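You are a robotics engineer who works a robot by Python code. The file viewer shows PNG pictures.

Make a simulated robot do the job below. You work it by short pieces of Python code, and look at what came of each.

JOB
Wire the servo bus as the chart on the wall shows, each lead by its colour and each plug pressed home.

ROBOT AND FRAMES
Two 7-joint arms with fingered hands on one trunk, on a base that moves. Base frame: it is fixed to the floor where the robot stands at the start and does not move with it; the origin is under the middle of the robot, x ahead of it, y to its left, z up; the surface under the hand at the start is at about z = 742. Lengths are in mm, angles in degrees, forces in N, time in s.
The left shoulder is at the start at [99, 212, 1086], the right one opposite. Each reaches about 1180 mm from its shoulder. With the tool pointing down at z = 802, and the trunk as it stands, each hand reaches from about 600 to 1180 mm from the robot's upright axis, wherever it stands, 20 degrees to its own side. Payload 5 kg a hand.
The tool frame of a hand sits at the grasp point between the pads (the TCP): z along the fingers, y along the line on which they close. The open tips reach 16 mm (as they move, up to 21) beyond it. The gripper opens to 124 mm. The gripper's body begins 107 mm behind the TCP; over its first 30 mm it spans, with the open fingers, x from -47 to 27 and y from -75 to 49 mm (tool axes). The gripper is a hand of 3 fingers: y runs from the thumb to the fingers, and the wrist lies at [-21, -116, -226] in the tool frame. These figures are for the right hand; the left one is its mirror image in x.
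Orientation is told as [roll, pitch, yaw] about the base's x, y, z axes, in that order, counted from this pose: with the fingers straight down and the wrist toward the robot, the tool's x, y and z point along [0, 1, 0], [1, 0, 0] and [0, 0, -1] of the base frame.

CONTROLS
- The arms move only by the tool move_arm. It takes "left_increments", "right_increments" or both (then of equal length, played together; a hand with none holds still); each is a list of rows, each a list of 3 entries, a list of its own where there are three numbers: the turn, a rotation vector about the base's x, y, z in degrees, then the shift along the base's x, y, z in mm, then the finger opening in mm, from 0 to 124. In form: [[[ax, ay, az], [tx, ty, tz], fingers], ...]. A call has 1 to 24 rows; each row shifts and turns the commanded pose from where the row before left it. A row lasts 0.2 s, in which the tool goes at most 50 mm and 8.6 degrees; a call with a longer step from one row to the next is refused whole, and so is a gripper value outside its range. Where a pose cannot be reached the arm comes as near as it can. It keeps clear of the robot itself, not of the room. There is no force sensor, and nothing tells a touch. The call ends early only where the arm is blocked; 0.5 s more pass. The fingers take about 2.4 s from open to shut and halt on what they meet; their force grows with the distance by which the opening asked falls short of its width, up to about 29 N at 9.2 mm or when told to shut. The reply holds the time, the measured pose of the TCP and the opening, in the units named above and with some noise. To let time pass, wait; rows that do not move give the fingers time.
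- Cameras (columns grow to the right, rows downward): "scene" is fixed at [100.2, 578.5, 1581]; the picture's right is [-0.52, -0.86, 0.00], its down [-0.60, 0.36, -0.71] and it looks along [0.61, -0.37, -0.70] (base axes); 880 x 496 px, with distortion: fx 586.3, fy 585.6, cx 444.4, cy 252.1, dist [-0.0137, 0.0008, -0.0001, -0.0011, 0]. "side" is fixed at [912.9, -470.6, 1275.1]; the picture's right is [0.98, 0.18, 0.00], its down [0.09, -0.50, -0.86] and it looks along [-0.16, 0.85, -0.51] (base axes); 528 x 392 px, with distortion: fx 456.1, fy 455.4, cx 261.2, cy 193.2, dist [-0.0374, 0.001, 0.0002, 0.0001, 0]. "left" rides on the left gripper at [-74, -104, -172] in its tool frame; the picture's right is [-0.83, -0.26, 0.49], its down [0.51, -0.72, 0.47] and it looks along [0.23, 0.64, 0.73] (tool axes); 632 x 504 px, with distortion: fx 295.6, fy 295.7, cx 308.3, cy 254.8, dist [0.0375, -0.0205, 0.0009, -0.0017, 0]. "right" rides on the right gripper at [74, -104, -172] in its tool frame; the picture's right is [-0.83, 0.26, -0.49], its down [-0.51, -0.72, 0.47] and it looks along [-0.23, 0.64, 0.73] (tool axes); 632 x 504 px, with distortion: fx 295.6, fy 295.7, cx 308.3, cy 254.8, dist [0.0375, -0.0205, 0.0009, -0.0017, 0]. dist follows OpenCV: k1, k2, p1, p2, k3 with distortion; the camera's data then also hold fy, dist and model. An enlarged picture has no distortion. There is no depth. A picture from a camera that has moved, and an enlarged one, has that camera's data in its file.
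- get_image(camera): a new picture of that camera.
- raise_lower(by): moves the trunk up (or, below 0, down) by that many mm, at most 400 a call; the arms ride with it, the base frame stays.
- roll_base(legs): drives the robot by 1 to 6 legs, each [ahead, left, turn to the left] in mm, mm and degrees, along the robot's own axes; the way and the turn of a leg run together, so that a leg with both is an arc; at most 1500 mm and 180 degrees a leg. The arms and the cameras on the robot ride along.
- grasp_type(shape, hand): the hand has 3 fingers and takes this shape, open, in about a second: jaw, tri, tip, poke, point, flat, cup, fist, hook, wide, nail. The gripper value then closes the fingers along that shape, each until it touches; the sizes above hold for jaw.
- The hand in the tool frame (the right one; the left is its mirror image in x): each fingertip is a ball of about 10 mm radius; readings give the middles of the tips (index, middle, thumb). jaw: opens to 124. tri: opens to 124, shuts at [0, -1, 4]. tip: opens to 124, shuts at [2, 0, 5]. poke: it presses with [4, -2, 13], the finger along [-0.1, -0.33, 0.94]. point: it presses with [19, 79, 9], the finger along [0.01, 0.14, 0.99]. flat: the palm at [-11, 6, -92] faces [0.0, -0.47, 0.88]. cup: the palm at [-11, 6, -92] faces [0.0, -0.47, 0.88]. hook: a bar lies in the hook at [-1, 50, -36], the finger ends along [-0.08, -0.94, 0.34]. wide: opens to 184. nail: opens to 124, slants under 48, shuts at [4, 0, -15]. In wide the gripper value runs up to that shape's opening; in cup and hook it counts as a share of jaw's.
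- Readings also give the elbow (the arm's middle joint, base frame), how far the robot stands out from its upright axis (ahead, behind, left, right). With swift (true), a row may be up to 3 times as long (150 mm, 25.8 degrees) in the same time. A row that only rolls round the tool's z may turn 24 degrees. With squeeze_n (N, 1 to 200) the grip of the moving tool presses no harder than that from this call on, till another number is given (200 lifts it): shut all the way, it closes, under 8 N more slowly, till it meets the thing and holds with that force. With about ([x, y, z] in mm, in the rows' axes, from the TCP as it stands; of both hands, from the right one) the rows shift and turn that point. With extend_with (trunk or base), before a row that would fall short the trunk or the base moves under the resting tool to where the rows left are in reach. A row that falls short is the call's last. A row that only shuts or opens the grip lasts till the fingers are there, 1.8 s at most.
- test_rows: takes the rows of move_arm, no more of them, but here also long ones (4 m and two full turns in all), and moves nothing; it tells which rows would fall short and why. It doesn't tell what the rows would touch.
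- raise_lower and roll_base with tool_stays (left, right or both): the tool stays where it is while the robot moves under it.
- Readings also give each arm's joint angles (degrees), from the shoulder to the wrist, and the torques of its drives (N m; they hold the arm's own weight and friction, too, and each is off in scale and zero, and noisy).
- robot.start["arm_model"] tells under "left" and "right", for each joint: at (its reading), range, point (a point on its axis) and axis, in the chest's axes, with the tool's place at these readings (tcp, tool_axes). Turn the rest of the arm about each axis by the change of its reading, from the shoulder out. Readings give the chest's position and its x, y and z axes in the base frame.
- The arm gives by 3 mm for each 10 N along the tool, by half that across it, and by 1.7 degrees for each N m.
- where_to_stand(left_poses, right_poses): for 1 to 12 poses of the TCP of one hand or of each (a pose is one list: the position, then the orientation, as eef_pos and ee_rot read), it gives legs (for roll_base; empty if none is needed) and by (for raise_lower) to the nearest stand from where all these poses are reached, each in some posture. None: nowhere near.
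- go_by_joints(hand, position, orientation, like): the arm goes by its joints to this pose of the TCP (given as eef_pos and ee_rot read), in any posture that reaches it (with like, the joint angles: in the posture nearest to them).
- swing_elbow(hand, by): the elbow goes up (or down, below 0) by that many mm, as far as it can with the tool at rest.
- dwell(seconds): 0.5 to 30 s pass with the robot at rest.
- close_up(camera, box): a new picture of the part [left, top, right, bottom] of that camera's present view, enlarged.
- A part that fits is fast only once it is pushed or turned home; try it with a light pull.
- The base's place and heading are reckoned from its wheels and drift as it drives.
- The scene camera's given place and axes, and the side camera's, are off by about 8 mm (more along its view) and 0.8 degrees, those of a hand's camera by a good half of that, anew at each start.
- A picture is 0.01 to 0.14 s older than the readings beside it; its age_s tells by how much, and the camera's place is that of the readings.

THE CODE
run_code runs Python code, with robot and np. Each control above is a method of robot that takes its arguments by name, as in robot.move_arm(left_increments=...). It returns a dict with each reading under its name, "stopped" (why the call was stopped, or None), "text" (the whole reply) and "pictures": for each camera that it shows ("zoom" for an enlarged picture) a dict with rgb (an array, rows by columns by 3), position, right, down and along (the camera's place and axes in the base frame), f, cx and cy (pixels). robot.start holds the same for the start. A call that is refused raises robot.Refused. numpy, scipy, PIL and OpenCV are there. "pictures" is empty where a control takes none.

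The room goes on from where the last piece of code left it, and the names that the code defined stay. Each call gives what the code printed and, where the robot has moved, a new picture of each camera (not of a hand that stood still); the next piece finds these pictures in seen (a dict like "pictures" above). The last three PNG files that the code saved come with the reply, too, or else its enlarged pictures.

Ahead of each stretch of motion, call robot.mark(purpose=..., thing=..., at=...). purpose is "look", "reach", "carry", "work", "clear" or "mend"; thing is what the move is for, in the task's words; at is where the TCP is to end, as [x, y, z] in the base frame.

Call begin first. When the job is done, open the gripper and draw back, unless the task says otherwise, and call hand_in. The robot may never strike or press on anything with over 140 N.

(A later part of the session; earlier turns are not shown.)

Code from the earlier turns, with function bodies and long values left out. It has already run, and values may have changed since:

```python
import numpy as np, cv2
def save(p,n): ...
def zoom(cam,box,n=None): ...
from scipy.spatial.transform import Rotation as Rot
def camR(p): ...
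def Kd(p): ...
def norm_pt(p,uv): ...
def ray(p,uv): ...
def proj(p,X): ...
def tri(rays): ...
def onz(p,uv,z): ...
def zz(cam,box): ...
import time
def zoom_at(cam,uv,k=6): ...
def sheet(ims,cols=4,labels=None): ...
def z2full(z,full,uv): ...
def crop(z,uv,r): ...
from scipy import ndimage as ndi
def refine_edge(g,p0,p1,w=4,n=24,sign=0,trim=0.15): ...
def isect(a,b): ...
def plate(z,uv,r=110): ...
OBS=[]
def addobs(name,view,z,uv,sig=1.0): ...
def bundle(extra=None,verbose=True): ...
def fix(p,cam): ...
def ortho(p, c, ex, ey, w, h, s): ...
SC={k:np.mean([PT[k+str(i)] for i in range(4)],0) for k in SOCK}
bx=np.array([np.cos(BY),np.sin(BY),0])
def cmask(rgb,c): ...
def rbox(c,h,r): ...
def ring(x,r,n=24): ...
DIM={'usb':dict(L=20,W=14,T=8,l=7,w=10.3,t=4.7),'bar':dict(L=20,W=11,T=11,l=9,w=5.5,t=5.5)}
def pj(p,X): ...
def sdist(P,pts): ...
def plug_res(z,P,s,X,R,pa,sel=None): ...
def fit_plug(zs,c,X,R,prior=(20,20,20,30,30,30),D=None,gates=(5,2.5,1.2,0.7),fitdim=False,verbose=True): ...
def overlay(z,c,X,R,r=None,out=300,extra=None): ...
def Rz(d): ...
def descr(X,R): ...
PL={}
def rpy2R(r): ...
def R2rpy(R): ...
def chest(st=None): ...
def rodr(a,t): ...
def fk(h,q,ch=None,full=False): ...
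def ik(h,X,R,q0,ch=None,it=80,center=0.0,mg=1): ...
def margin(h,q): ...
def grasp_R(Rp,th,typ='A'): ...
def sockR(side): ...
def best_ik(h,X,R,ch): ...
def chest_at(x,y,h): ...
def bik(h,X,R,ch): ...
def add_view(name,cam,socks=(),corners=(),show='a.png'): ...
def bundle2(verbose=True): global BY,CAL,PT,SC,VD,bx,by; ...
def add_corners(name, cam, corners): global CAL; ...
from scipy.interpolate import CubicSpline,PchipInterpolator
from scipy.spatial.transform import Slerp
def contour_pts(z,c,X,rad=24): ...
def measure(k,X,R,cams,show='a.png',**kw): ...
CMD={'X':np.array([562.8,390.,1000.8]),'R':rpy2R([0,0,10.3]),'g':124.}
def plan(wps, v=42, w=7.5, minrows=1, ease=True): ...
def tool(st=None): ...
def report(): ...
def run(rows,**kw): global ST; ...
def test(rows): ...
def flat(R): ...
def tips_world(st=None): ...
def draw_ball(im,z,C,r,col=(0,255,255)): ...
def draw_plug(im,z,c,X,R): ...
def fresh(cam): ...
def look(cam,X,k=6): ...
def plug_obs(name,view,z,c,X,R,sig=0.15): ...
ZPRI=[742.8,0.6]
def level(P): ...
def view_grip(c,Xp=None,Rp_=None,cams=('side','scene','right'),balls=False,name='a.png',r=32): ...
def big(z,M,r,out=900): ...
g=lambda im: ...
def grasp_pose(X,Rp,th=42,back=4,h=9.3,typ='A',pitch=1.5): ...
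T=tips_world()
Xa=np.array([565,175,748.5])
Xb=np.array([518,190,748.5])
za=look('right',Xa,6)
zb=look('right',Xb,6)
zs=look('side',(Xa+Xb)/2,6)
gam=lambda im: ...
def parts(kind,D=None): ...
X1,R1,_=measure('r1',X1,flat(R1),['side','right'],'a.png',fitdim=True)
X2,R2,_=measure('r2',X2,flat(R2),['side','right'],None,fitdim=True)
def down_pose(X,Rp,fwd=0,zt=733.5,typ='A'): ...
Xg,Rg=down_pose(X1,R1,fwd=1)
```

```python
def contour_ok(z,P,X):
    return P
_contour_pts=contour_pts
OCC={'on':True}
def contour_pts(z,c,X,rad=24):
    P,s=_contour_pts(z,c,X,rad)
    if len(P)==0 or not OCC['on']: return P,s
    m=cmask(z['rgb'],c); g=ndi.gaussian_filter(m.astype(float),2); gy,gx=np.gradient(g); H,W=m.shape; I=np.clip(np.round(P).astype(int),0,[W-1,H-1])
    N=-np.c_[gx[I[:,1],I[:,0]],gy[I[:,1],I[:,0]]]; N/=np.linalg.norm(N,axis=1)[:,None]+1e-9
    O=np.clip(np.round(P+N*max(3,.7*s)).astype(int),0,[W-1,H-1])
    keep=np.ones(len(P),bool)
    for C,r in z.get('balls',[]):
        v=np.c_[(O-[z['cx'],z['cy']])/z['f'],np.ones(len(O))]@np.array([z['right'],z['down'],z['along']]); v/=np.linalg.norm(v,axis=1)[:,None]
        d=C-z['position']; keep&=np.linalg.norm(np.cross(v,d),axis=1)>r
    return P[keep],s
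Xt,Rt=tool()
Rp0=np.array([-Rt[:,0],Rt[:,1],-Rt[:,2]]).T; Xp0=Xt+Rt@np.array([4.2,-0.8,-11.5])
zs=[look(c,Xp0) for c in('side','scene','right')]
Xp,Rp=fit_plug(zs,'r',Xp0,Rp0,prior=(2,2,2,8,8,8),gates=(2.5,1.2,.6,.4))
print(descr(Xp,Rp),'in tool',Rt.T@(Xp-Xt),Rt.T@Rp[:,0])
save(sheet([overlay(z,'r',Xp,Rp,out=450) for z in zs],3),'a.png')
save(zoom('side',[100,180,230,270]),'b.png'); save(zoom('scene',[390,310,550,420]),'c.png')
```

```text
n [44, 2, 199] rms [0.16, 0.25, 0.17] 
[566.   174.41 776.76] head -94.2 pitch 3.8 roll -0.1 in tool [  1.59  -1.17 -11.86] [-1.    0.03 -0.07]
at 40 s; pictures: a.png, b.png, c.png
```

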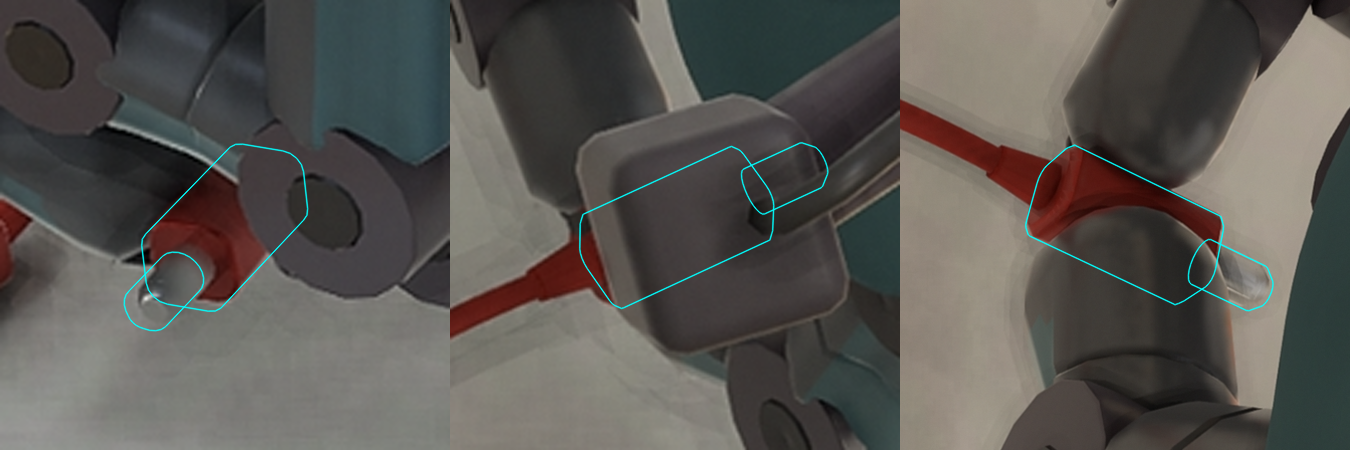

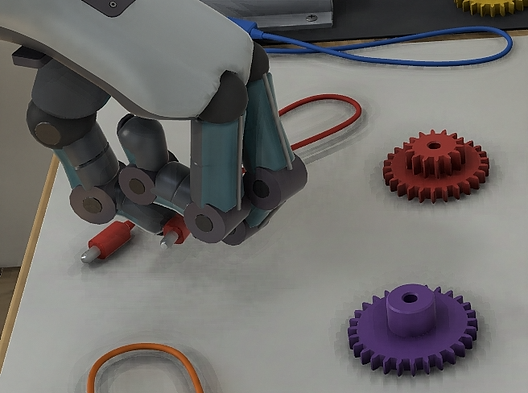

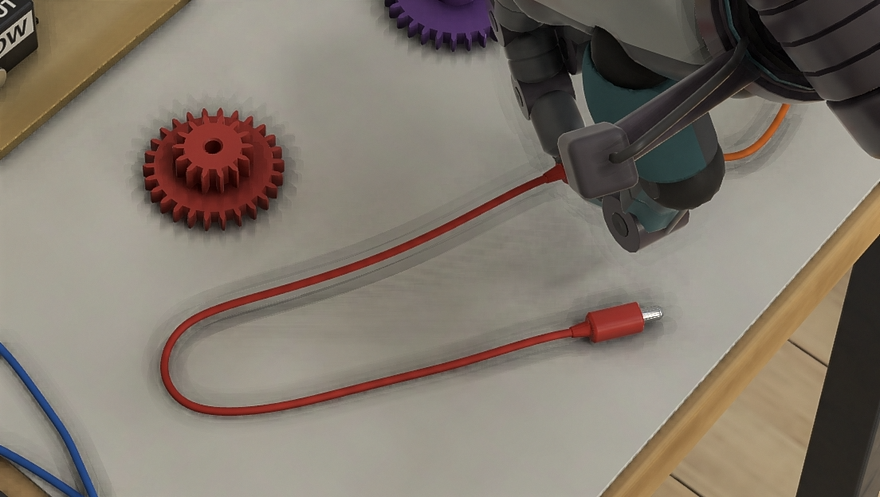

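```python
za=[look(c,Xp0) for c in('side','right')]
r=robot.dwell(seconds=5); ST=dict(r); report()
zb=[look(c,Xp0) for c in('side','right')]
ims=[]
for a_,b_ in zip(za,zb):
    s=a_['f']/np.linalg.norm(Xp0-a_['position'])
    A=gam(big(a_,Xp0,int(26*s),480)['rgb']);B_=gam(big(b_,Xp0,int(26*s),480)['rgb'])
    ims+=[A,B_,np.clip(128+2*(A.astype(int)-B_),0,255).astype(np.uint8)]
save(sheet(ims,3),'a.png')
```

```text
t 44.6 tcp [567.3 172.5 764.4] rpy [0.2, 0.0, -6.2] err [ 1.16  1.27 -1.1 ] [ 0.2  -0.02 -0.01] w 4.7 tips [[5.6, 11.5, -15.4], [-12.7, -4.4, -68.9], [3.9, -13.2, -17.8]]
   q [143.6, 44.4, -122.9, 126.9, 49.2, -74.6, 109.2] tau [26.67, -0.68, 18.73, 1.97, -1.62, -0.25, 0.23] elbow [411.8, -239.5, 1172.3] chest [-43.5, 211.0, 1093.1] stopped None
at 45 s; pictures: scene, side, a.png
```

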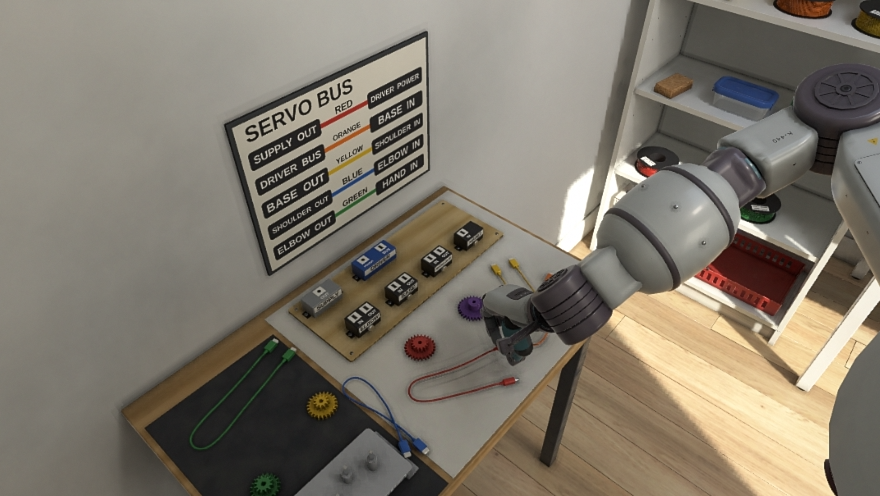

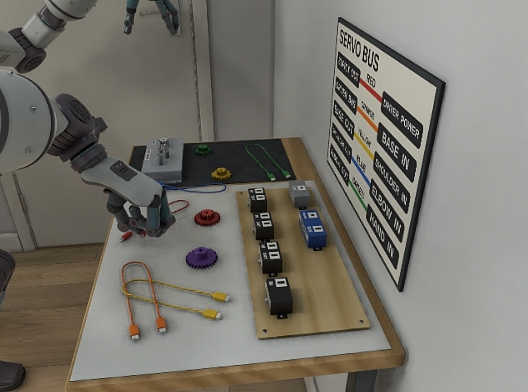

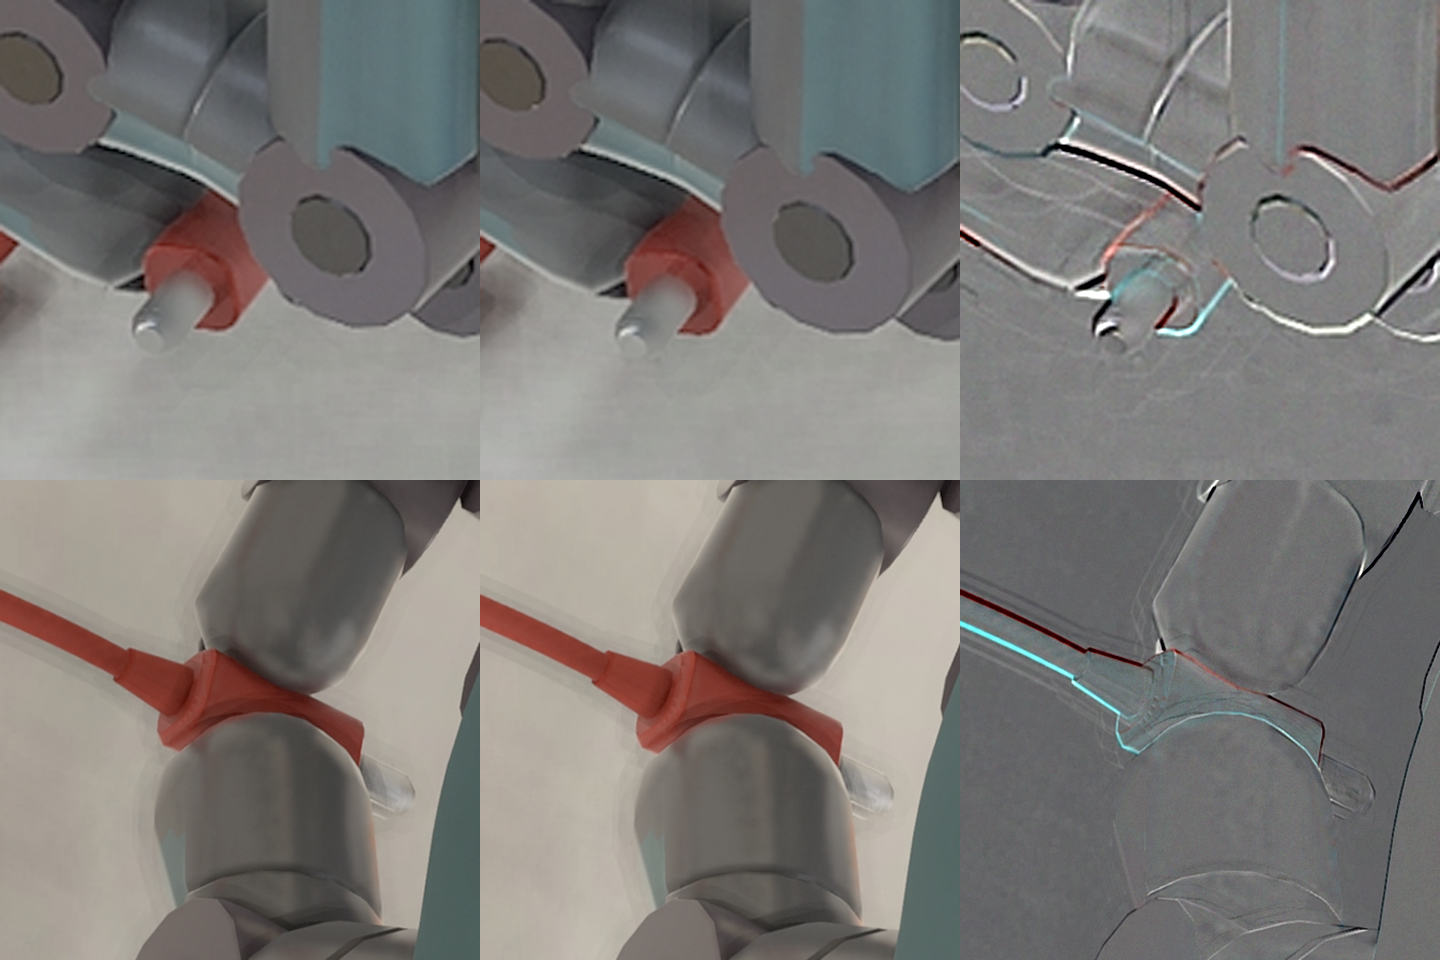

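```python
Xt,Rt=tool()
bs=big(zb[0],Xp0,int(26*zb[0]['f']/np.linalg.norm(Xp0-zb[0]['position'])),480); br=big(zb[1],Xp0,int(26*zb[1]['f']/np.linalg.norm(Xp0-zb[1]['position'])),480)
zc=look('scene',Xp0); bc=big(zc,Xp0,int(26*zc['f']/np.linalg.norm(Xp0-zc['position'])),480); save(gam(bc['rgb']),'a.png')
tipP,e=tri([ray(bs,(154,343)),ray(br,(409,321))]); print(tipP,e,Rt.T@(tipP-Xt))
# cord skeleton: scene against hand camera
def cord_pts(z,c):
    m=cmask(z['rgb'],c); d=ndi.distance_transform_edt(m); mx=ndi.maximum_filter(d,3); v,u=np.where((d>=mx-0.3)&(d>1)); return np.c_[u,v].astype(float)
def rays_of(z,P):
    x=norm_pt(z,P); v=np.c_[x,np.ones(len(x))]@camR(z).T; return v/np.linalg.norm(v,axis=1)[:,None]
z1_=fix(robot.close_up(camera='scene',box=[395,320,530,410])['pictures']['zoom'],'scene'); z2_=fix(robot.close_up(camera='right',box=[30,170,350,420])['pictures']['zoom'],'right'); z3_=fix(robot.close_up(camera='side',box=[110,185,200,255])['pictures']['zoom'],'side')
save(z1_['rgb'],'b.png');save(z2_['rgb'],'c.png')
```

```text
[565.74 156.12 777.81] [0.6926786675962135, 0.6926786675959173] [-16.41   0.21 -13.47]
at 45 s; pictures: a.png, b.png, c.png
```

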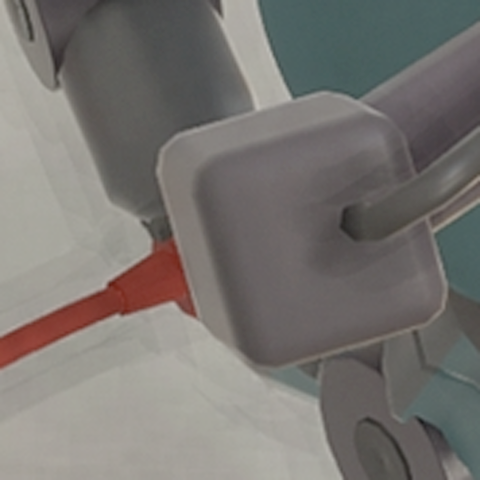

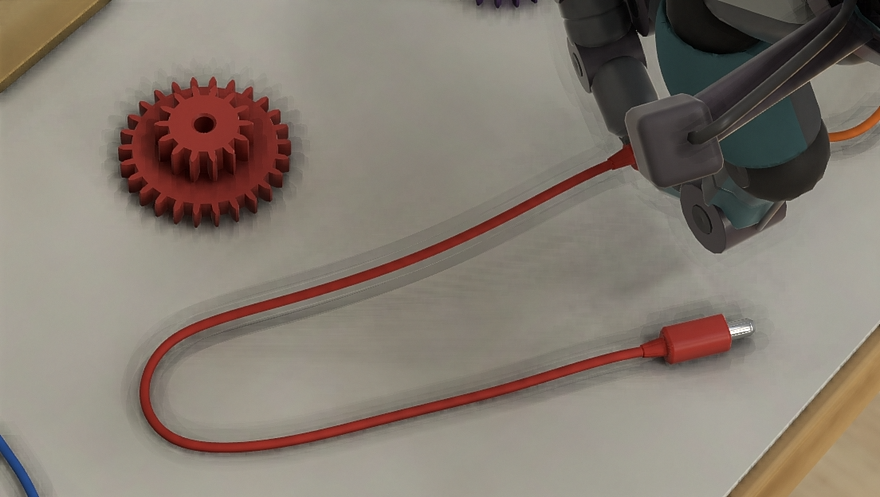

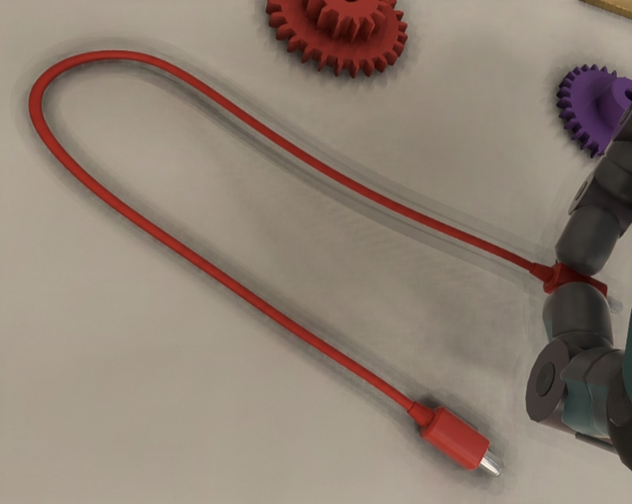

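```python
o,v=ray(br,(121,184))
for Lx in(35,36,37):
    b=(o-tipP)@v; c=(o-tipP)@(o-tipP)-Lx**2; 
    for t in(-b-np.sqrt(b*b-c),-b+np.sqrt(b*b-c)): P=o+t*v; print(Lx,Rt.T@(P-Xt),np.degrees(np.arcsin((tipP-P)[2]/Lx)))
print(tri([ray(br,(121,184)),ray(bc,(113,298))]))
# relief length on the lying plug
z=look('right',X2); im=big(z,X2,int(30*z['f']/np.linalg.norm(X2-z['position'])),600); o_=gam(im['rgb']); draw_plug(o_,im,'r',X2,flat(R2))
for d in(15,17,19): cv2.circle(o_,tuple(np.round(pj(im,(X2-d*R2[:,0])[None])[0]).astype(int).tolist()),2,(0,255,0),-1)
save(o_,'a.png')
```

```text
35 [ 18.39  -1.1  -10.01] 5.478244104941991
35 [13.81  7.    2.82] 27.542399613528445
36 [ 19.45  -2.97 -12.95] 0.6211366636521378
36 [12.76  8.87  5.77] 32.10926372504263
37 [ 20.26  -4.41 -15.23] -2.926626488693255
37 [11.95 10.31  8.05] 35.36438992384279
(array([579.71, 182.75, 755.22]), [0.1553046146047057, 0.15530461460476827])
at 45 s; pictures: a.png
```

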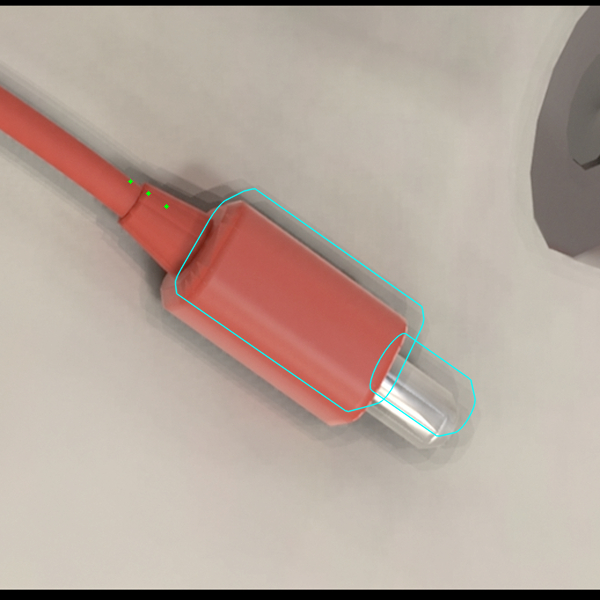

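```python
fresh('right')
add_view('R3','right',['ein','eout','bin','bout','sin','sout','pow','bus'],['cBR'],show='a.png')
ZPRI[:]=[743.1,0.3]
OBS[:]=[o for o in OBS if not(o[0].startswith('Pr') and False)]
bundle2()
```

```text
pose noise [0. 0. 0.]
rms 0.2947198579956674 B [ 1.83 -0.85  0.27]
[[  2.77   0.06  -1.92   0.95   0.25  -0.2 ]
 [ -0.84   1.4  -10.43  -0.    -0.19  -0.1 ]
 [  0.87   2.57  -0.28   0.7   -0.06   0.13]
 [ -3.18  -1.44  -0.75  -0.23   0.01  -0.19]]
scene0 rms 0.32 [ 0.  0. -0.  0.  0. -0.]
right0 rms 0.29 [ 0.18 -0.27 -0.2  -0.01 -0.06 -0.  ]
left0 rms 0.22 [ 0.03  0.09 -0.    0.06 -0.    0.01]
side0 rms 0.31 [-0.  0. -0. -0. -0. -0.]
R1 rms 0.37 [0.44 0.01 0.54 0.06 0.01 0.05]
R2 rms 0.29 [-0.45  0.63 -0.11 -0.06  0.09 -0.01]
R3 rms 0.28 [-0.27 -0.42 -0.24 -0.01 -0.04 -0.05]
[]
sup [839.94 395.83 779.59] hin [842.65  81.55 779.5 ] yaw 17.994992024259044 mat [859.14 501.04 742.99]
at 45 s; pictures: a.png
```

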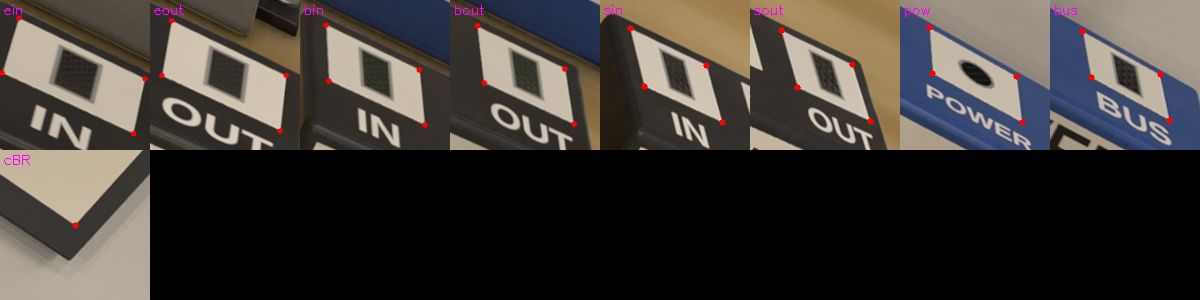

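```python
av=-CMD['R'][:,0].copy(); av[2]=0; av/=np.linalg.norm(av)
X0=CMD['X'].copy(); Rg=CMD['R'].copy(); Xd=X0.copy(); Xd[2]=734.5
robot.mark(purpose='mend',thing='red lead, first plug',at=(Xd+7*av).tolist())
rows=plan([(Xd,Rg,0)],v=12)
rows+=[[[0,0,0],[0,0,0],16],[[0,0,0],(3.5*av+[0,0,2]).tolist(),16],[[0,0,0],(3.5*av+[0,0,-2.5]).tolist(),16]]
r=run(rows)
print(tips_world())
Xq,Rq,zs=measure('r1',np.array([566.5,175.4,747.8]),flat(R1),['side','right'],'a.png',prior=(2,2,.3,1,1,8),gates=(3,1.5,.7,.4))
T=tips_world(); print('pinch ahead of centre',((T[0]+T[2])/2-Xq)@Rq)
view_grip('r',name='b.png',r=32,balls=True)
```

```text
t 47.5 tcp [565.8 164.5 735.1] rpy [0.1, -0.2, -6.2] err [0.41 0.23 1.1 ] [ 0.08 -0.21 -0.01] w 16.8 tips [[6.4, 15.4, -15.3], [-11.6, -3.7, -60.2], [3.3, -18.3, -17.4]]
   q [141.0, 44.8, -124.1, 126.5, 45.4, -73.8, 110.6] tau [22.43, 0.06, 15.29, 3.97, -0.59, -0.12, 0.08] elbow [416.5, -238.5, 1148.1] chest [-44.5, 209.6, 1092.5] stopped None
[[581.75 169.18 750.46]
 [560.65 153.29 795.27]
 [547.9  169.73 752.44]]
  n [17, 294] rms [0.27, 0.09] 
r1 [566.02 174.95 748.34] head -92.0 pitch -0.3 roll 0.0
pinch ahead of centre [ 5.52 -1.    3.15]
at 47 s; pictures: scene, right, side, a.png, b.png
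```

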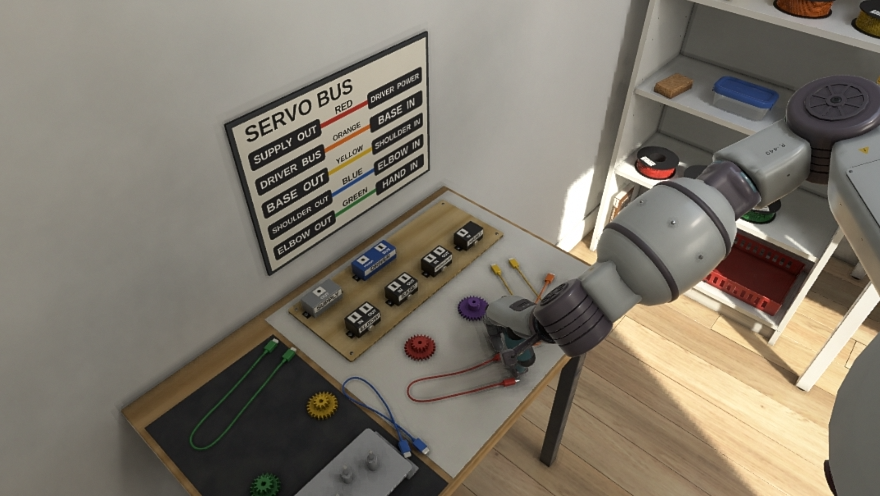

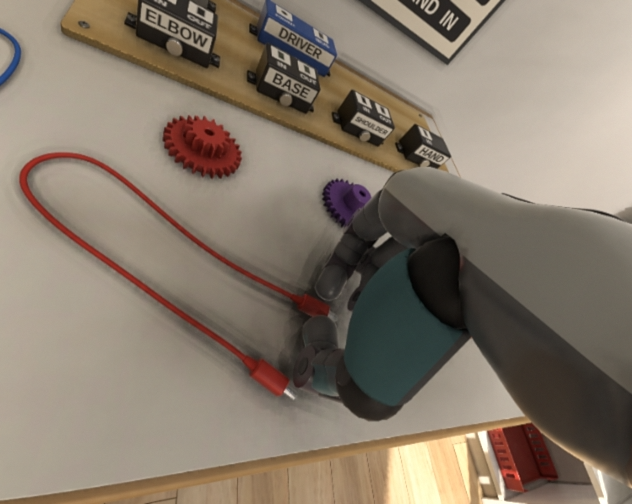

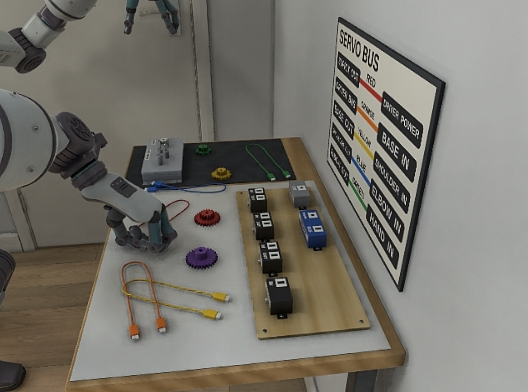

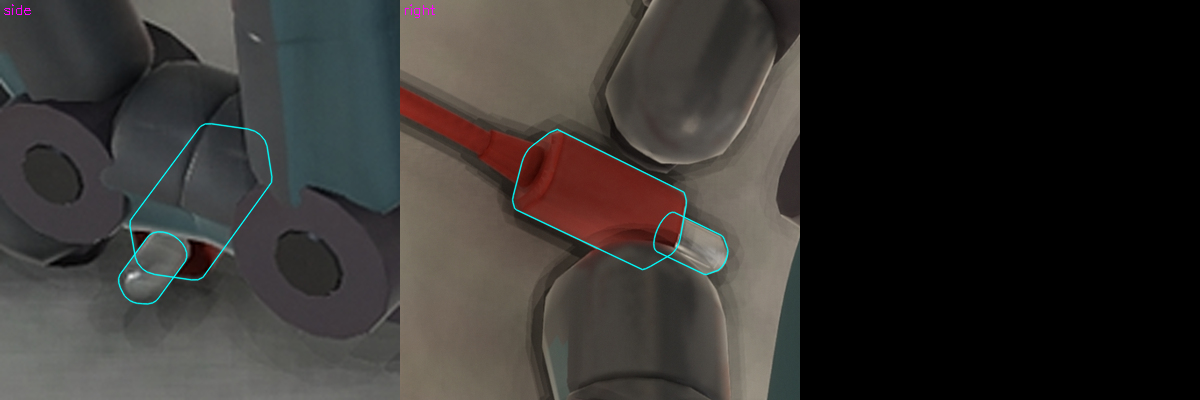

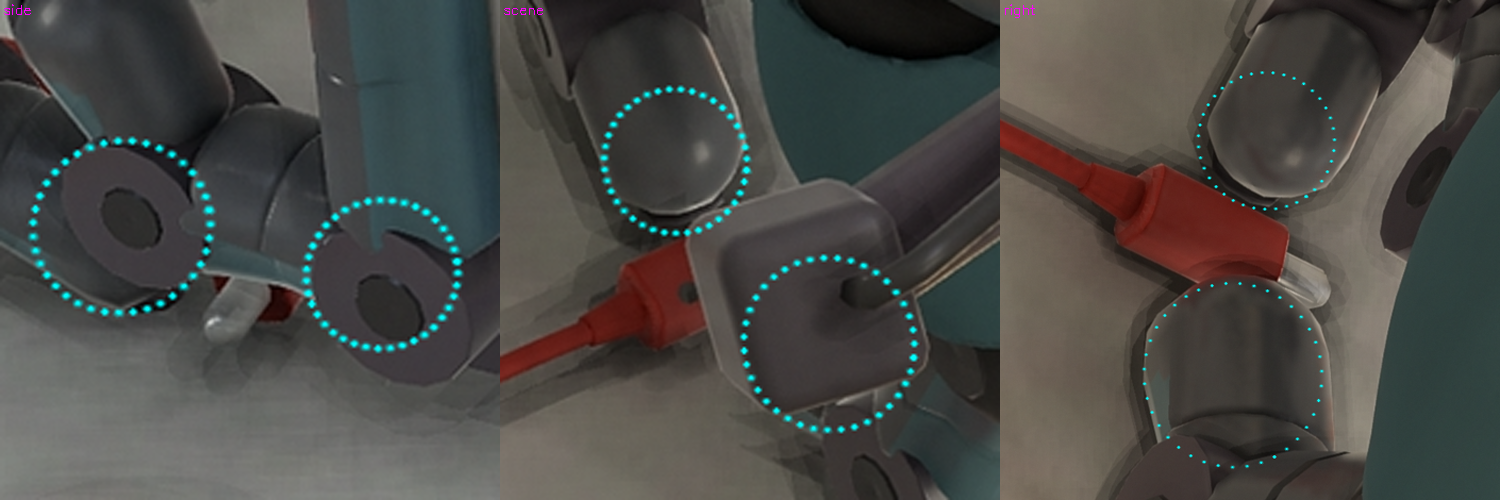

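```python
Fs=fix(fresh('scene'),'scene')
def plen(px): 
    P=np.array([onz(Fs,p,745) for p in px]); t=np.r_[0,np.cumsum(np.linalg.norm(np.diff(P,axis=0),axis=1))]; c=CubicSpline(t,P)(np.linspace(0,t[-1],200)); return np.linalg.norm(np.diff(c,axis=0),axis=1).sum()
print('red',plen([(499,360),(470,368),(440,374),(418,377),(409,386),(414,397),(430,398),(465,391),(501,383)]))
print('green',plen([(268,353),(240,381),(212,410),(193,436),(192,447),(205,446),(228,430),(258,394),(283,362)]))
print('yellow',plen([(502,277),(515,300),(530,320),(546,328),(555,320),(548,307),(532,287),(519,269)]))
C={'right':CMD,'left':{'X':np.array([297.5,915.,1000.5]),'R':rpy2R([0,0,10.3]),'g':124.}}
def rec_R(Rp,phi):
    # left hand: y along the plug's pinch axis w, the cord leaves on the camera side
    a,w,n=Rp.T; t=np.radians(phi); z=np.cos(t)*a-np.sin(t)*n; y=w if 1 else w
    return np.array([np.cross(y,z),y,z]).T
ch=chest()
def show_ik(h,name,X,rpy,seed=None):
    q,e=ik(h,np.array(X,float),rpy2R(rpy),seed if seed is not None else ST[h+'_joint angles'],ch,center=6,it=80)
    p,R,P,A=fk(h,q,ch,True); print(h,name,'err %.1f margin %d'%(e,margin(h,q)),q.round(),'elbow',P[3].round(),'wrist',P[5].round()); return q
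for X,rpy in [([650,200,1200],[0,-55,0]),([650,200,1200],[0,-55,30]),([650,200,1200],[30,-45,0]),([720,130,1020],[0,-10,18]),([760,150,1050],[20,-20,18])]: show_ik('right','hang',X,rpy)
for k in('sup','bin','sin','ein','hin'): show_ik('right','give '+k,SC[k]-70*bx+[0,0,110],[90,0,18],[100,10,-50,60,70,-50,0])
show_ik('left','catch',[650,220,850],[-28,0,18]); show_ik('left','catch',[650,220,850],[-28,0,-30]); show_ik('left','catch',[650,220,850],[-28,0,-70]);show_ik('left','catch',[650,220,850],[-28,0,50])
for k in('pow','bus','bout','sout','eout','sup'): show_ik('left','S '+k,SC[k]+[0,0,20],[-28,0,18])
for k in('bin','sin','ein','hin'): show_ik('left','C '+k,SC[k]+[0,0,20],[0,0,-72]); show_ik('left','take '+k,SC[k]-70*bx+[0,0,125],[0,0,-72])
```

```text
red 341.06633512119816
green 402.21890459958036
yellow 324.9104016817711
right hang err 0.0 margin 13 [126.  45. -67. 130.  11. -97.  72.] elbow [ 421. -241. 1095.] wrist [ 399.  179. 1235.]
right hang err 0.0 margin 15 [120.  60. -60. 129.  27. -53.  65.] elbow [ 341. -343. 1071.] wrist [ 443.   56. 1235.]
right hang err 0.0 margin 15 [120.  58. -58. 129.  31. -64.  83.] elbow [ 355. -328. 1069.] wrist [ 438.   69. 1249.]
right hang err 0.0 margin 34 [124.  54. -70. 109.  61. -75.  47.] elbow [ 376. -305. 1082.] wrist [ 581.   62. 1222.]
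right hang err 0.0 margin 39 [120.  58. -66. 104.  69. -52.  46.] elbow [ 357. -325. 1061.] wrist [ 620.    2. 1203.]
right give sup err 0.0 margin 37 [ 76.  15. -19.  77.  96. -49.  28.] elbow [345. -49. 742.] wrist [733. 124. 868.]
right give bin err 0.0 margin 46 [ 65.  23. -10.  91.  99. -54.  31.] elbow [ 282. -134.  711.] wrist [674.  -1. 868.]
right give sin err 0.0 margin 48 [ 67.  25.  -3.  84. 103. -64.  26.] elbow [ 290. -152.  724.] wrist [705. -96. 868.]
right give ein err 0.0 margin 44 [ 66.  22. -20.  95.  93. -45.  37.] elbow [ 287. -115.  708.] wrist [643.  94. 868.]
right give hin err 0.0 margin 42 [ 70.  28.   3.  73. 107. -73.  21.] elbow [ 309. -173.  751.] wrist [ 736. -190.  868.]
left catch err 43.3 margin 3 [-47. 143.  76. 115.  45. -49. 115.] elbow [ 284.  747. 1117.] wrist [ 485.  362. 1029.]
left catch err 49.6 margin 4 [-42. 143.  69. 104. 101. -22.  32.] elbow [ 277.  749. 1148.] wrist [ 558.  427. 1031.]
left catch err 121.5 margin 4 [-35. 142.  62. 102. 148. -28. -37.] elbow [ 263.  752. 1191.] wrist [ 570.  463. 1054.]
left catch err 174.2 margin 11 [-40. 135.  75. 132.  42. -77. 145.] elbow [ 228.  792. 1154.] wrist [ 370.  380. 1076.]
left S pow err 114.5 margin 1 [-48. 145.  70.  90.  47. -26. 105.] elbow [ 294.  736. 1105.] wrist [624. 470. 978.]
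left S bus err 222.7 margin 8 [-40. 138.  62. 101.  38. -22. 119.] elbow [ 245.  778. 1154.] wrist [ 562.  506. 1005.]
left S bout err 102.7 margin 1 [-43. 145.  64. 101.  44. -29. 116.] elbow [ 289.  737. 1143.] wrist [571. 431. 989.]
left S sout err 190.8 margin 1 [-40. 145.  63. 104.  39. -26. 124.] elbow [ 286.  736. 1163.] wrist [ 553.  420. 1006.]
left S eout err 0.2 margin 1 [-55. 146.  82.  94.  53. -47.  93.] elbow [ 300.  730. 1062.] wrist [610. 422. 989.]
left S sup err 63.4 margin 6 [-51. 141.  74.  89.  55. -29.  92.] elbow [ 269.  764. 1086.] wrist [626. 526. 975.]
left C bin err 121.6 margin 5 [-60. 141.  89.  92. 103. -32. -35.] elbow [ 272.  759. 1038.] wrist [615. 482. 998.]
left take bin err 113.4 margin 8 [-43. 139.  80. 100. 113. -36. -30.] elbow [ 254.  772. 1145.] wrist [ 576.  468. 1113.]
left C sin err 188.0 margin 4 [-50. 143.  78.  97. 101. -21. -25.] elbow [ 283.  748. 1101.] wrist [ 594.  443. 1022.]
left take sin err 178.4 margin 5 [-36. 141.  69. 106. 110. -16. -22.] elbow [ 257.  758. 1187.] wrist [ 547.  435. 1096.]
left C ein err 81.8 margin 6 [-44. 140.  68.  90. 126. -31. -50.] elbow [ 264.  765. 1133.] wrist [ 624.  533. 1017.]
left take ein err 26.3 margin 1 [-51. 146.  93.  84. 111. -62. -34.] elbow [ 298.  732. 1097.] wrist [ 664.  483. 1131.]
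left C hin err 265.6 margin 1 [-40. 145.  65. 101. 102.  -7. -18.] elbow [ 288.  734. 1162.] wrist [ 572.  422. 1026.]
left take hin err 253.8 margin 3 [-31. 143.  65. 109. 102.  -9. -10.] elbow [ 259.  744. 1219.] wrist [ 529.  411. 1108.]
at 47 s; pictures: none, as the robot has not moved
```

```python
def _path(h,wps,v,w,start=None):
    c=start or C[h]
    Xs=[c['X']]+[np.array(p[0],float) for p in wps]; Rs=[c['R']]+[p[1] for p in wps]; gs=[c['g']]+[p[2] for p in wps]
    T=[0]
    for i in range(1,len(Xs)):
        T.append(T[-1]+max(np.linalg.norm(Xs[i]-Xs[i-1])/v,np.degrees(Rot.from_matrix(Rs[i]@Rs[i-1].T).magnitude())/w,0.3,wps[i-1][3] if len(wps[i-1])>3 else 0))
    T=np.array(T); fx=PchipInterpolator(T,np.array(Xs)) if len(T)>2 else (lambda t: Xs[0]+np.outer(t/T[-1],Xs[1]-Xs[0]))
    return T,fx,Slerp(T,Rot.from_matrix(Rs)),gs
def plan2(left=None,right=None,v=42,w=7.5,minrows=1,ease=True):
    P={h:_path(h,wps,v,w) for h,wps in(('left',left),('right',right)) if wps}
    Tm=max(p[0][-1] for p in P.values()); n=max(minrows,int(np.ceil(Tm))+(2 if ease and Tm>1.5 else 0))
    while True:
        wt=np.ones(n)
        if ease and n>=4: wt[0]=.45;wt[1]=.85;wt[-1]=.35;wt[-2]=.7
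        out={};ok=True
        for h,(T,fx,fr,gs) in P.items():
            t=np.clip(np.r_[0,np.cumsum(wt)]/wt.sum()*T[-1],0,T[-1])
            X=fx(t);R=fr(t); dX=np.diff(X,axis=0); dR=np.degrees((R[1:]*R[:-1].inv()).as_rotvec()); g=np.interp(t[1:],T,gs)
            ok&=np.linalg.norm(dX,axis=1).max()<=49 and np.linalg.norm(dR,axis=1).max()<=8.5
            out[h]=[[dR[i].tolist(),dX[i].tolist(),float(np.clip(g[i],0,124))] for i in range(n)]
        if ok: return out
        n+=1
def tool(h='right',st=None):
    st=st or ST; return np.array(st[h+'_eef_pos'],float),rpy2R(st[h+'_ee_rot'])
def tipsw(h):
    X,R=tool(h); return X+np.array(ST[h+'_fingertips'])@R.T
tips_world=lambda st=None: tipsw('right')
def report(hs=('left','right')):
    for h in hs:
        X,R=tool(h); print(h,'t',ST['t'],'tcp',X,'rpy',ST[h+'_ee_rot'],'err',X-C[h]['X'],np.degrees(Rot.from_matrix(R@C[h]['R'].T).as_rotvec()),'w',ST[h+'_gripper_width'],'tips',ST[h+'_fingertips'][::2])
        print('   q',ST[h+'_joint angles'],'tau',ST[h+'_joint torques'],'elbow',ST[h+'_elbow'])
    print('   chest',ST['chest position'],'stopped',ST['stopped'])
def run2(rows,quiet=False,**kw):
    global ST
    n=len(next(iter(rows.values())))
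    for i in range(0,n,24):
        part={h:r[i:i+24] for h,r in rows.items()}
        r=robot.move_arm(**{h+'_increments':p for h,p in part.items()},**kw); ST=dict(r)
        for h,p in part.items():
            for a,t,g in p: C[h]['X']=C[h]['X']+t; C[h]['R']=Rot.from_rotvec(np.radians(a)).as_matrix()@C[h]['R']; C[h]['g']=g
        if r['stopped']: print(r['text']); break
    if not quiet: report(tuple(rows))
    return r
def long_rows(h,wps):
    c=C[h];X,R=c['X'],c['R'];out=[]
    for p in wps:
        out.append([np.degrees(Rot.from_matrix(p[1]@R.T).as_rotvec()).tolist(),(np.array(p[0])-X).tolist(),float(p[2])]); X,R=np.array(p[0],float),p[1]
    return out
def test2(rows): print(robot.test_rows(**{h+'_increments':p for h,p in rows.items()})['text'])
RS=rpy2R([-28,0,18]); RC=rpy2R([0,0,-72])
L=[([520,560,960],rpy2R([-20,0,10]),40),([650,220,850],RS,30),(SC['pow']+[0,0,60],RS,0),(SC['pow']+[0,0,15],RS,0),([720,400,930],rpy2R([0,-25,-72]),30),(SC['sup']+[0,0,15],RS,0),(SC['sout']+[0,0,15],RS,0),(SC['hin']+[0,0,15],RC,0),(SC['ein']+[0,0,15],RC,0)]
test2({'left':long_rows('left',L)})
for X,rpy in [([650,220,850],[-28,0,18]),(SC['pow']+[0,0,15],[-28,0,18]),(SC['sout']+[0,0,15],[-28,0,18]),(SC['hin']+[0,0,15],[0,0,-72]),([720,400,930],[0,-25,-72])]:
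    for sd in([110,20,55,110,-45,-100,-60],[70,50,60,100,20,-90,0]): show_ik('left','',X,rpy,sd)
```

```text
left hand would fall short: row 2, 3, 4, 5, 6, 7, 8, 9 (row 2: joint 2 at its end (1 is at the shoulder); short by 25.0 mm and 1.0 degrees; another posture of the arm reaches the last pose; with extend_with the robot looks for a place from which the rows are in reach)
left fingertips at the last pose, as now bent (base frame): [[764.0, 295.0, 791.0], [788.0, 303.0, 790.0], [729.0, 434.0, 793.0]]
left  err 0.0 margin 23 [ 83.  14. -42. 111.  25. -92.  71.] elbow [271. 574. 776.] wrist [ 501.  303. 1039.]
left  err 0.0 margin 30 [ 94.  23. -56. 111.  34. -85.  84.] elbow [291. 645. 853.] wrist [ 501.  303. 1039.]
left  err 0.0 margin 26 [ 91.   4. -32.  69.  25. -70.  48.] elbow [332. 505. 827.] wrist [725. 374. 984.]
left  err 0.0 margin 29 [ 93.   6. -37.  69.  29. -68.  52.] elbow [335. 526. 840.] wrist [725. 374. 984.]
left  err 0.0 margin 25 [ 93.   2. -48.  76.  24. -72.  67.] elbow [340. 485. 834.] wrist [672. 233. 984.]
left  err 0.0 margin 26 [ 94.   3. -51.  76.  26. -71.  69.] elbow [344. 495. 843.] wrist [672. 233. 984.]
left  err 0.6 margin 2 [117. -20. -39.  14.  66. -71. -59.] elbow [ 399.  317. 1032.] wrist [ 826.  198. 1020.]
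left  err 0.6 margin 3 [117. -19. -48.  14.  75. -70. -58.] elbow [ 400.  320. 1034.] wrist [ 826.  198. 1020.]
left  err 0.1 margin 1 [ 154.  -22.  141.   77.  -75.  -97. -126.] elbow [ 368.  340. 1268.] wrist [ 678.  597. 1085.]
left  err 0.0 margin 35 [ 96.  25. -32.  77.  97. -79. -48.] elbow [291. 675. 886.] wrist [ 678.  597. 1085.]
at 47 s; pictures: scene, side
```

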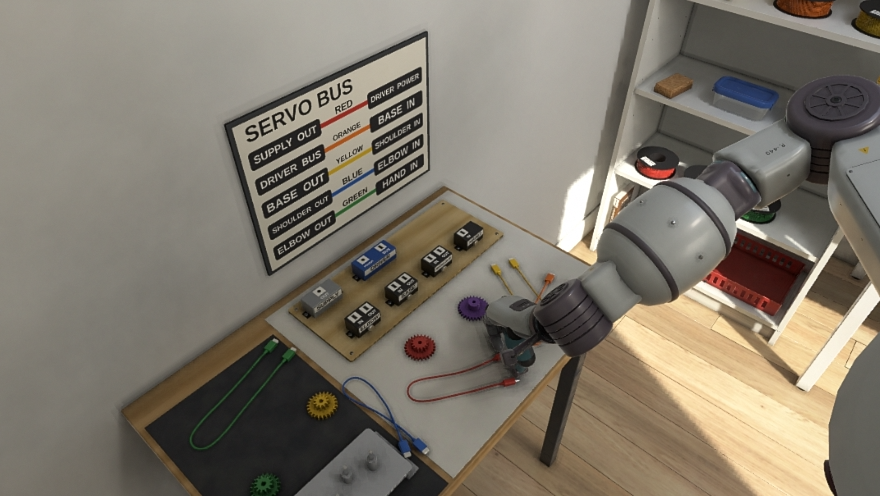

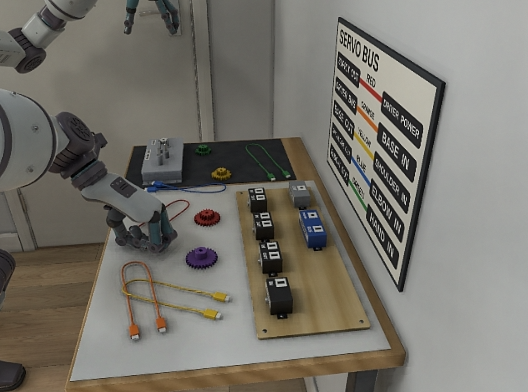

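```python
Rg=C['right']['R'].copy(); X0=C['right']['X'].copy()
RH=rpy2R([0,-55,18]); XH=np.array([640,200,1180.])
Wp=[(X0+[2,10,110],Rg,0),([590,215,1000],rpy2R([0,-20,5]),0),(XH,RH,0)]
test2({'right':long_rows('right',Wp)})
robot.mark(purpose='reach',thing='red lead, first plug',at=X0.tolist())
r=run2({'right':[[[0,0,0],[0,0,0],0]]},squeeze_n=5)
robot.mark(purpose='carry',thing='red lead',at=XH.tolist())
r=run2({'right':[[[0,0,0],[0,0,8],0]]*3})
if ST['right_gripper_width']>3:
    r=run2(plan2(right=Wp,v=28,w=5))
```

```text
every row is in reach
right fingertips at the last pose, as now bent (base frame): [[635.0, 205.0, 1202.0], [596.0, 173.0, 1211.0], [617.0, 196.0, 1175.0]]
right t 48.4 tcp [567.7 164.2 736.7] rpy [0.2, -0.2, -6.2] err [ 2.31 -0.07  2.7 ] [ 0.18 -0.22 -0.01] w 6.8 tips [[6.2, 11.3, -14.6], [2.3, -14.7, -17.2]]
   q [141.0, 44.9, -124.1, 126.5, 45.4, -73.8, 110.6] tau [22.67, -1.28, 16.24, 2.58, -0.51, 0.0, 0.03] elbow [414.8, -241.7, 1151.6]
   chest [-44.7, 209.6, 1092.5] stopped None
right t 49.5 tcp [567.4 165.2 757.3] rpy [0.0, -0.1, -6.1] err [ 2.01  0.93 -0.7 ] [-0.01 -0.1   0.09] w 4.5 tips [[6.2, 11.3, -14.6], [3.5, -12.8, -16.8]]
   q [142.8, 45.3, -123.4, 127.1, 47.9, -74.2, 109.2] tau [25.85, -1.03, 18.5, 2.72, -1.42, -0.16, 0.28] elbow [409.5, -246.1, 1160.9]
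   chest [-43.2, 210.2, 1094.8] stopped None
right t 54.0 tcp [ 638.9  201.6 1177.9] rpy [0.4, -55.1, 17.8] err [-1.1  1.6 -2.1] [ 0.25 -0.02  0.13] w 4.2 tips [[6.3, 11.0, -15.1], [1.9, -12.7, -17.4]]
   q [149.3, 58.9, -95.8, 133.5, 16.8, -66.6, 88.9] tau [22.38, -3.69, 20.69, -2.64, -2.22, -0.04, 0.35] elbow [332.3, -331.2, 1184.2]
   chest [-43.1, 211.0, 1093.0] stopped None
at 54 s; pictures: scene, right, side
```

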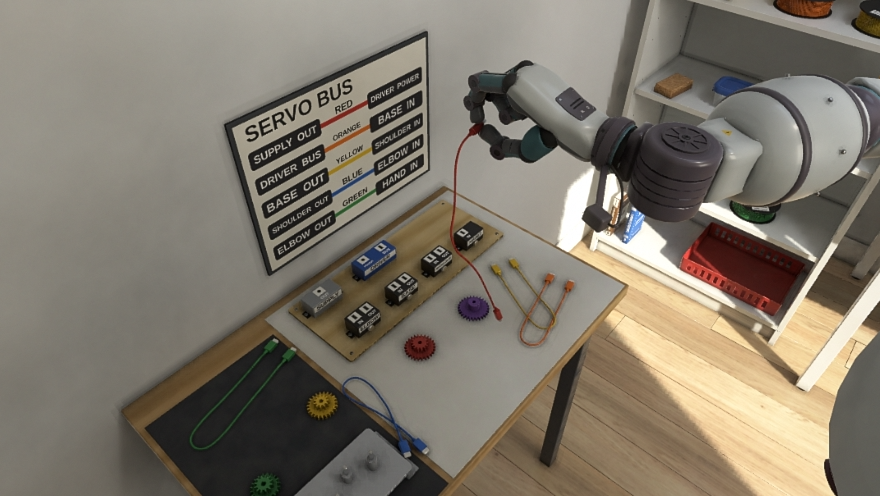

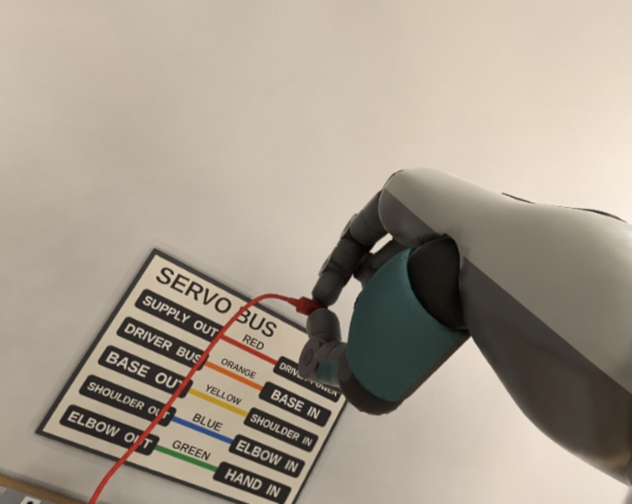

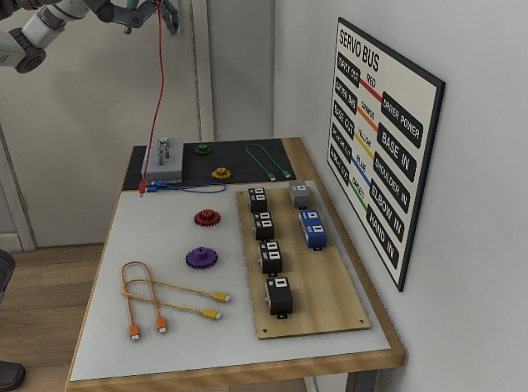

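```python
RS=rpy2R([-28,0,18]); XS=np.array([560,390,920.])
qs=show_ik('left','standby',XS,[-28,0,18],[100,40,-70,120,30,-85,90])
robot.mark(purpose='reach',thing='red lead, hanging plug',at=XS.tolist())
r=robot.grasp_type(shape='tip',hand='left')
r=robot.go_by_joints(hand='left',position=XS.tolist(),orientation=[-28,0,18],like=[110,30,-72,120,30,-85,95]); ST=dict(r)
C['left']={'X':XS.copy(),'R':RS.copy(),'g':124.}; report()
```

```text
left standby err 0.0 margin 17 [107.  52. -63. 126.  54. -74.  88.] elbow [173. 826. 988.] wrist [ 411.  473. 1109.]
left t 60.2 tcp [558.8 390.8 920.6] rpy [-28.1, 0.0, 17.8] err [-1.2  0.8  0.6] [-0.1  -0.03 -0.2 ] w 116.0 tips [[-0.4, 70.9, 2.9], [0.3, -71.9, 2.5]]
   q [103.0, 50.5, -58.3, 126.4, 53.5, -76.7, 86.4] tau [31.38, 8.13, 15.02, 1.87, -0.62, 1.14, -0.17] elbow [175.7, 818.6, 969.9]
right t 60.2 tcp [ 638.9  201.3 1178. ] rpy [0.3, -55.0, 17.7] err [-1.1  1.3 -2. ] [ 0.16  0.05 -0.05] w 4.0 tips [[6.3, 11.0, -15.1], [1.9, -12.7, -17.4]]
   q [150.3, 58.9, -96.8, 133.5, 16.8, -66.4, 89.4] tau [22.14, -3.29, 19.86, -3.34, -2.53, 0.11, 0.39] elbow [332.6, -334.8, 1190.8]
   chest [-43.1, 211.5, 1092.4] stopped None
at 60 s; pictures: scene, left, side
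```

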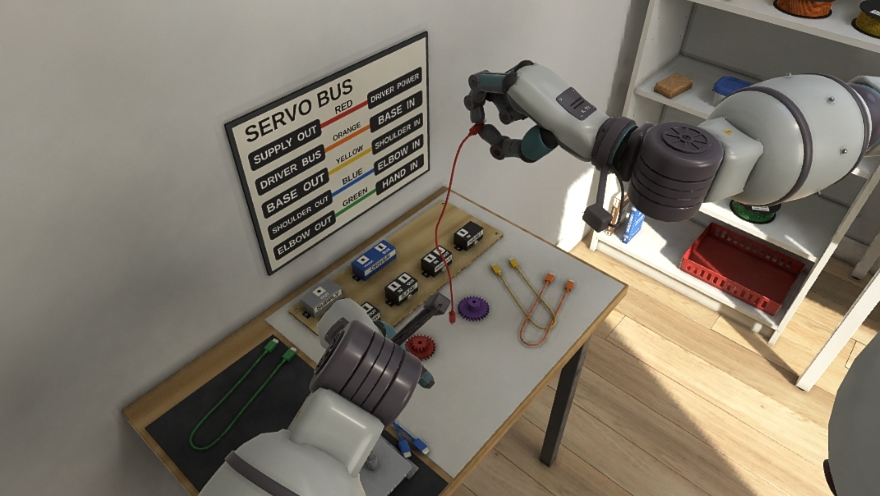

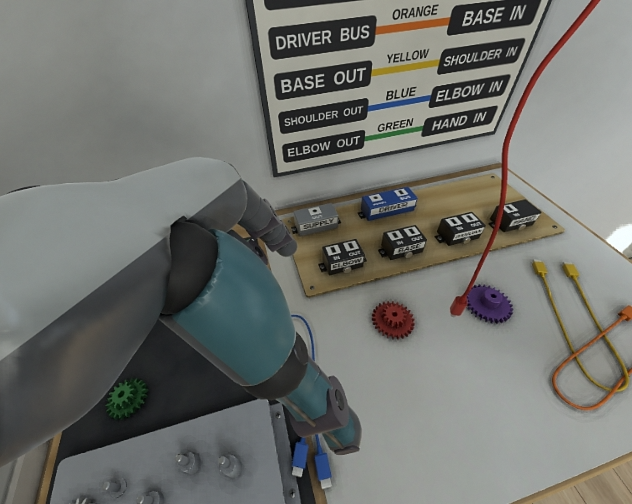

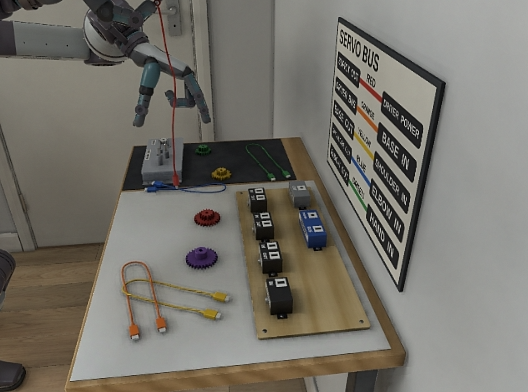

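```python
def blob(p,c,near,rad):
    m=cmask(p['rgb'],c); d=ndi.distance_transform_edt(m)
    yy,xx=np.mgrid[:m.shape[0],:m.shape[1]]; w=ndi.gaussian_filter(m.astype(float),2)*((xx-near[0])**2+(yy-near[1])**2<rad**2)
    v,u=np.unravel_index(w.argmax(),w.shape); return np.array([u,v],float)
for i in range(12):
    r=robot.get_image(camera='side'); p=r['pictures']['side']
    im=p['rgb'].copy(); im[203:]=0
    print(r['text'][:80],r['taken'],blob({'rgb':im},'r',(165,180),45))
    time.sleep(0.1)
```

```text
taken  [175. 179.]
taken  [175. 179.]
taken  [175. 179.]
taken  [175. 179.]
taken  [175. 179.]
taken  [175. 179.]
taken  [175. 179.]
taken  [175. 179.]
taken  [175. 179.]
taken  [175. 179.]
taken  [175. 179.]
taken  [175. 179.]
at 66 s; pictures: none, as the robot has not moved
```

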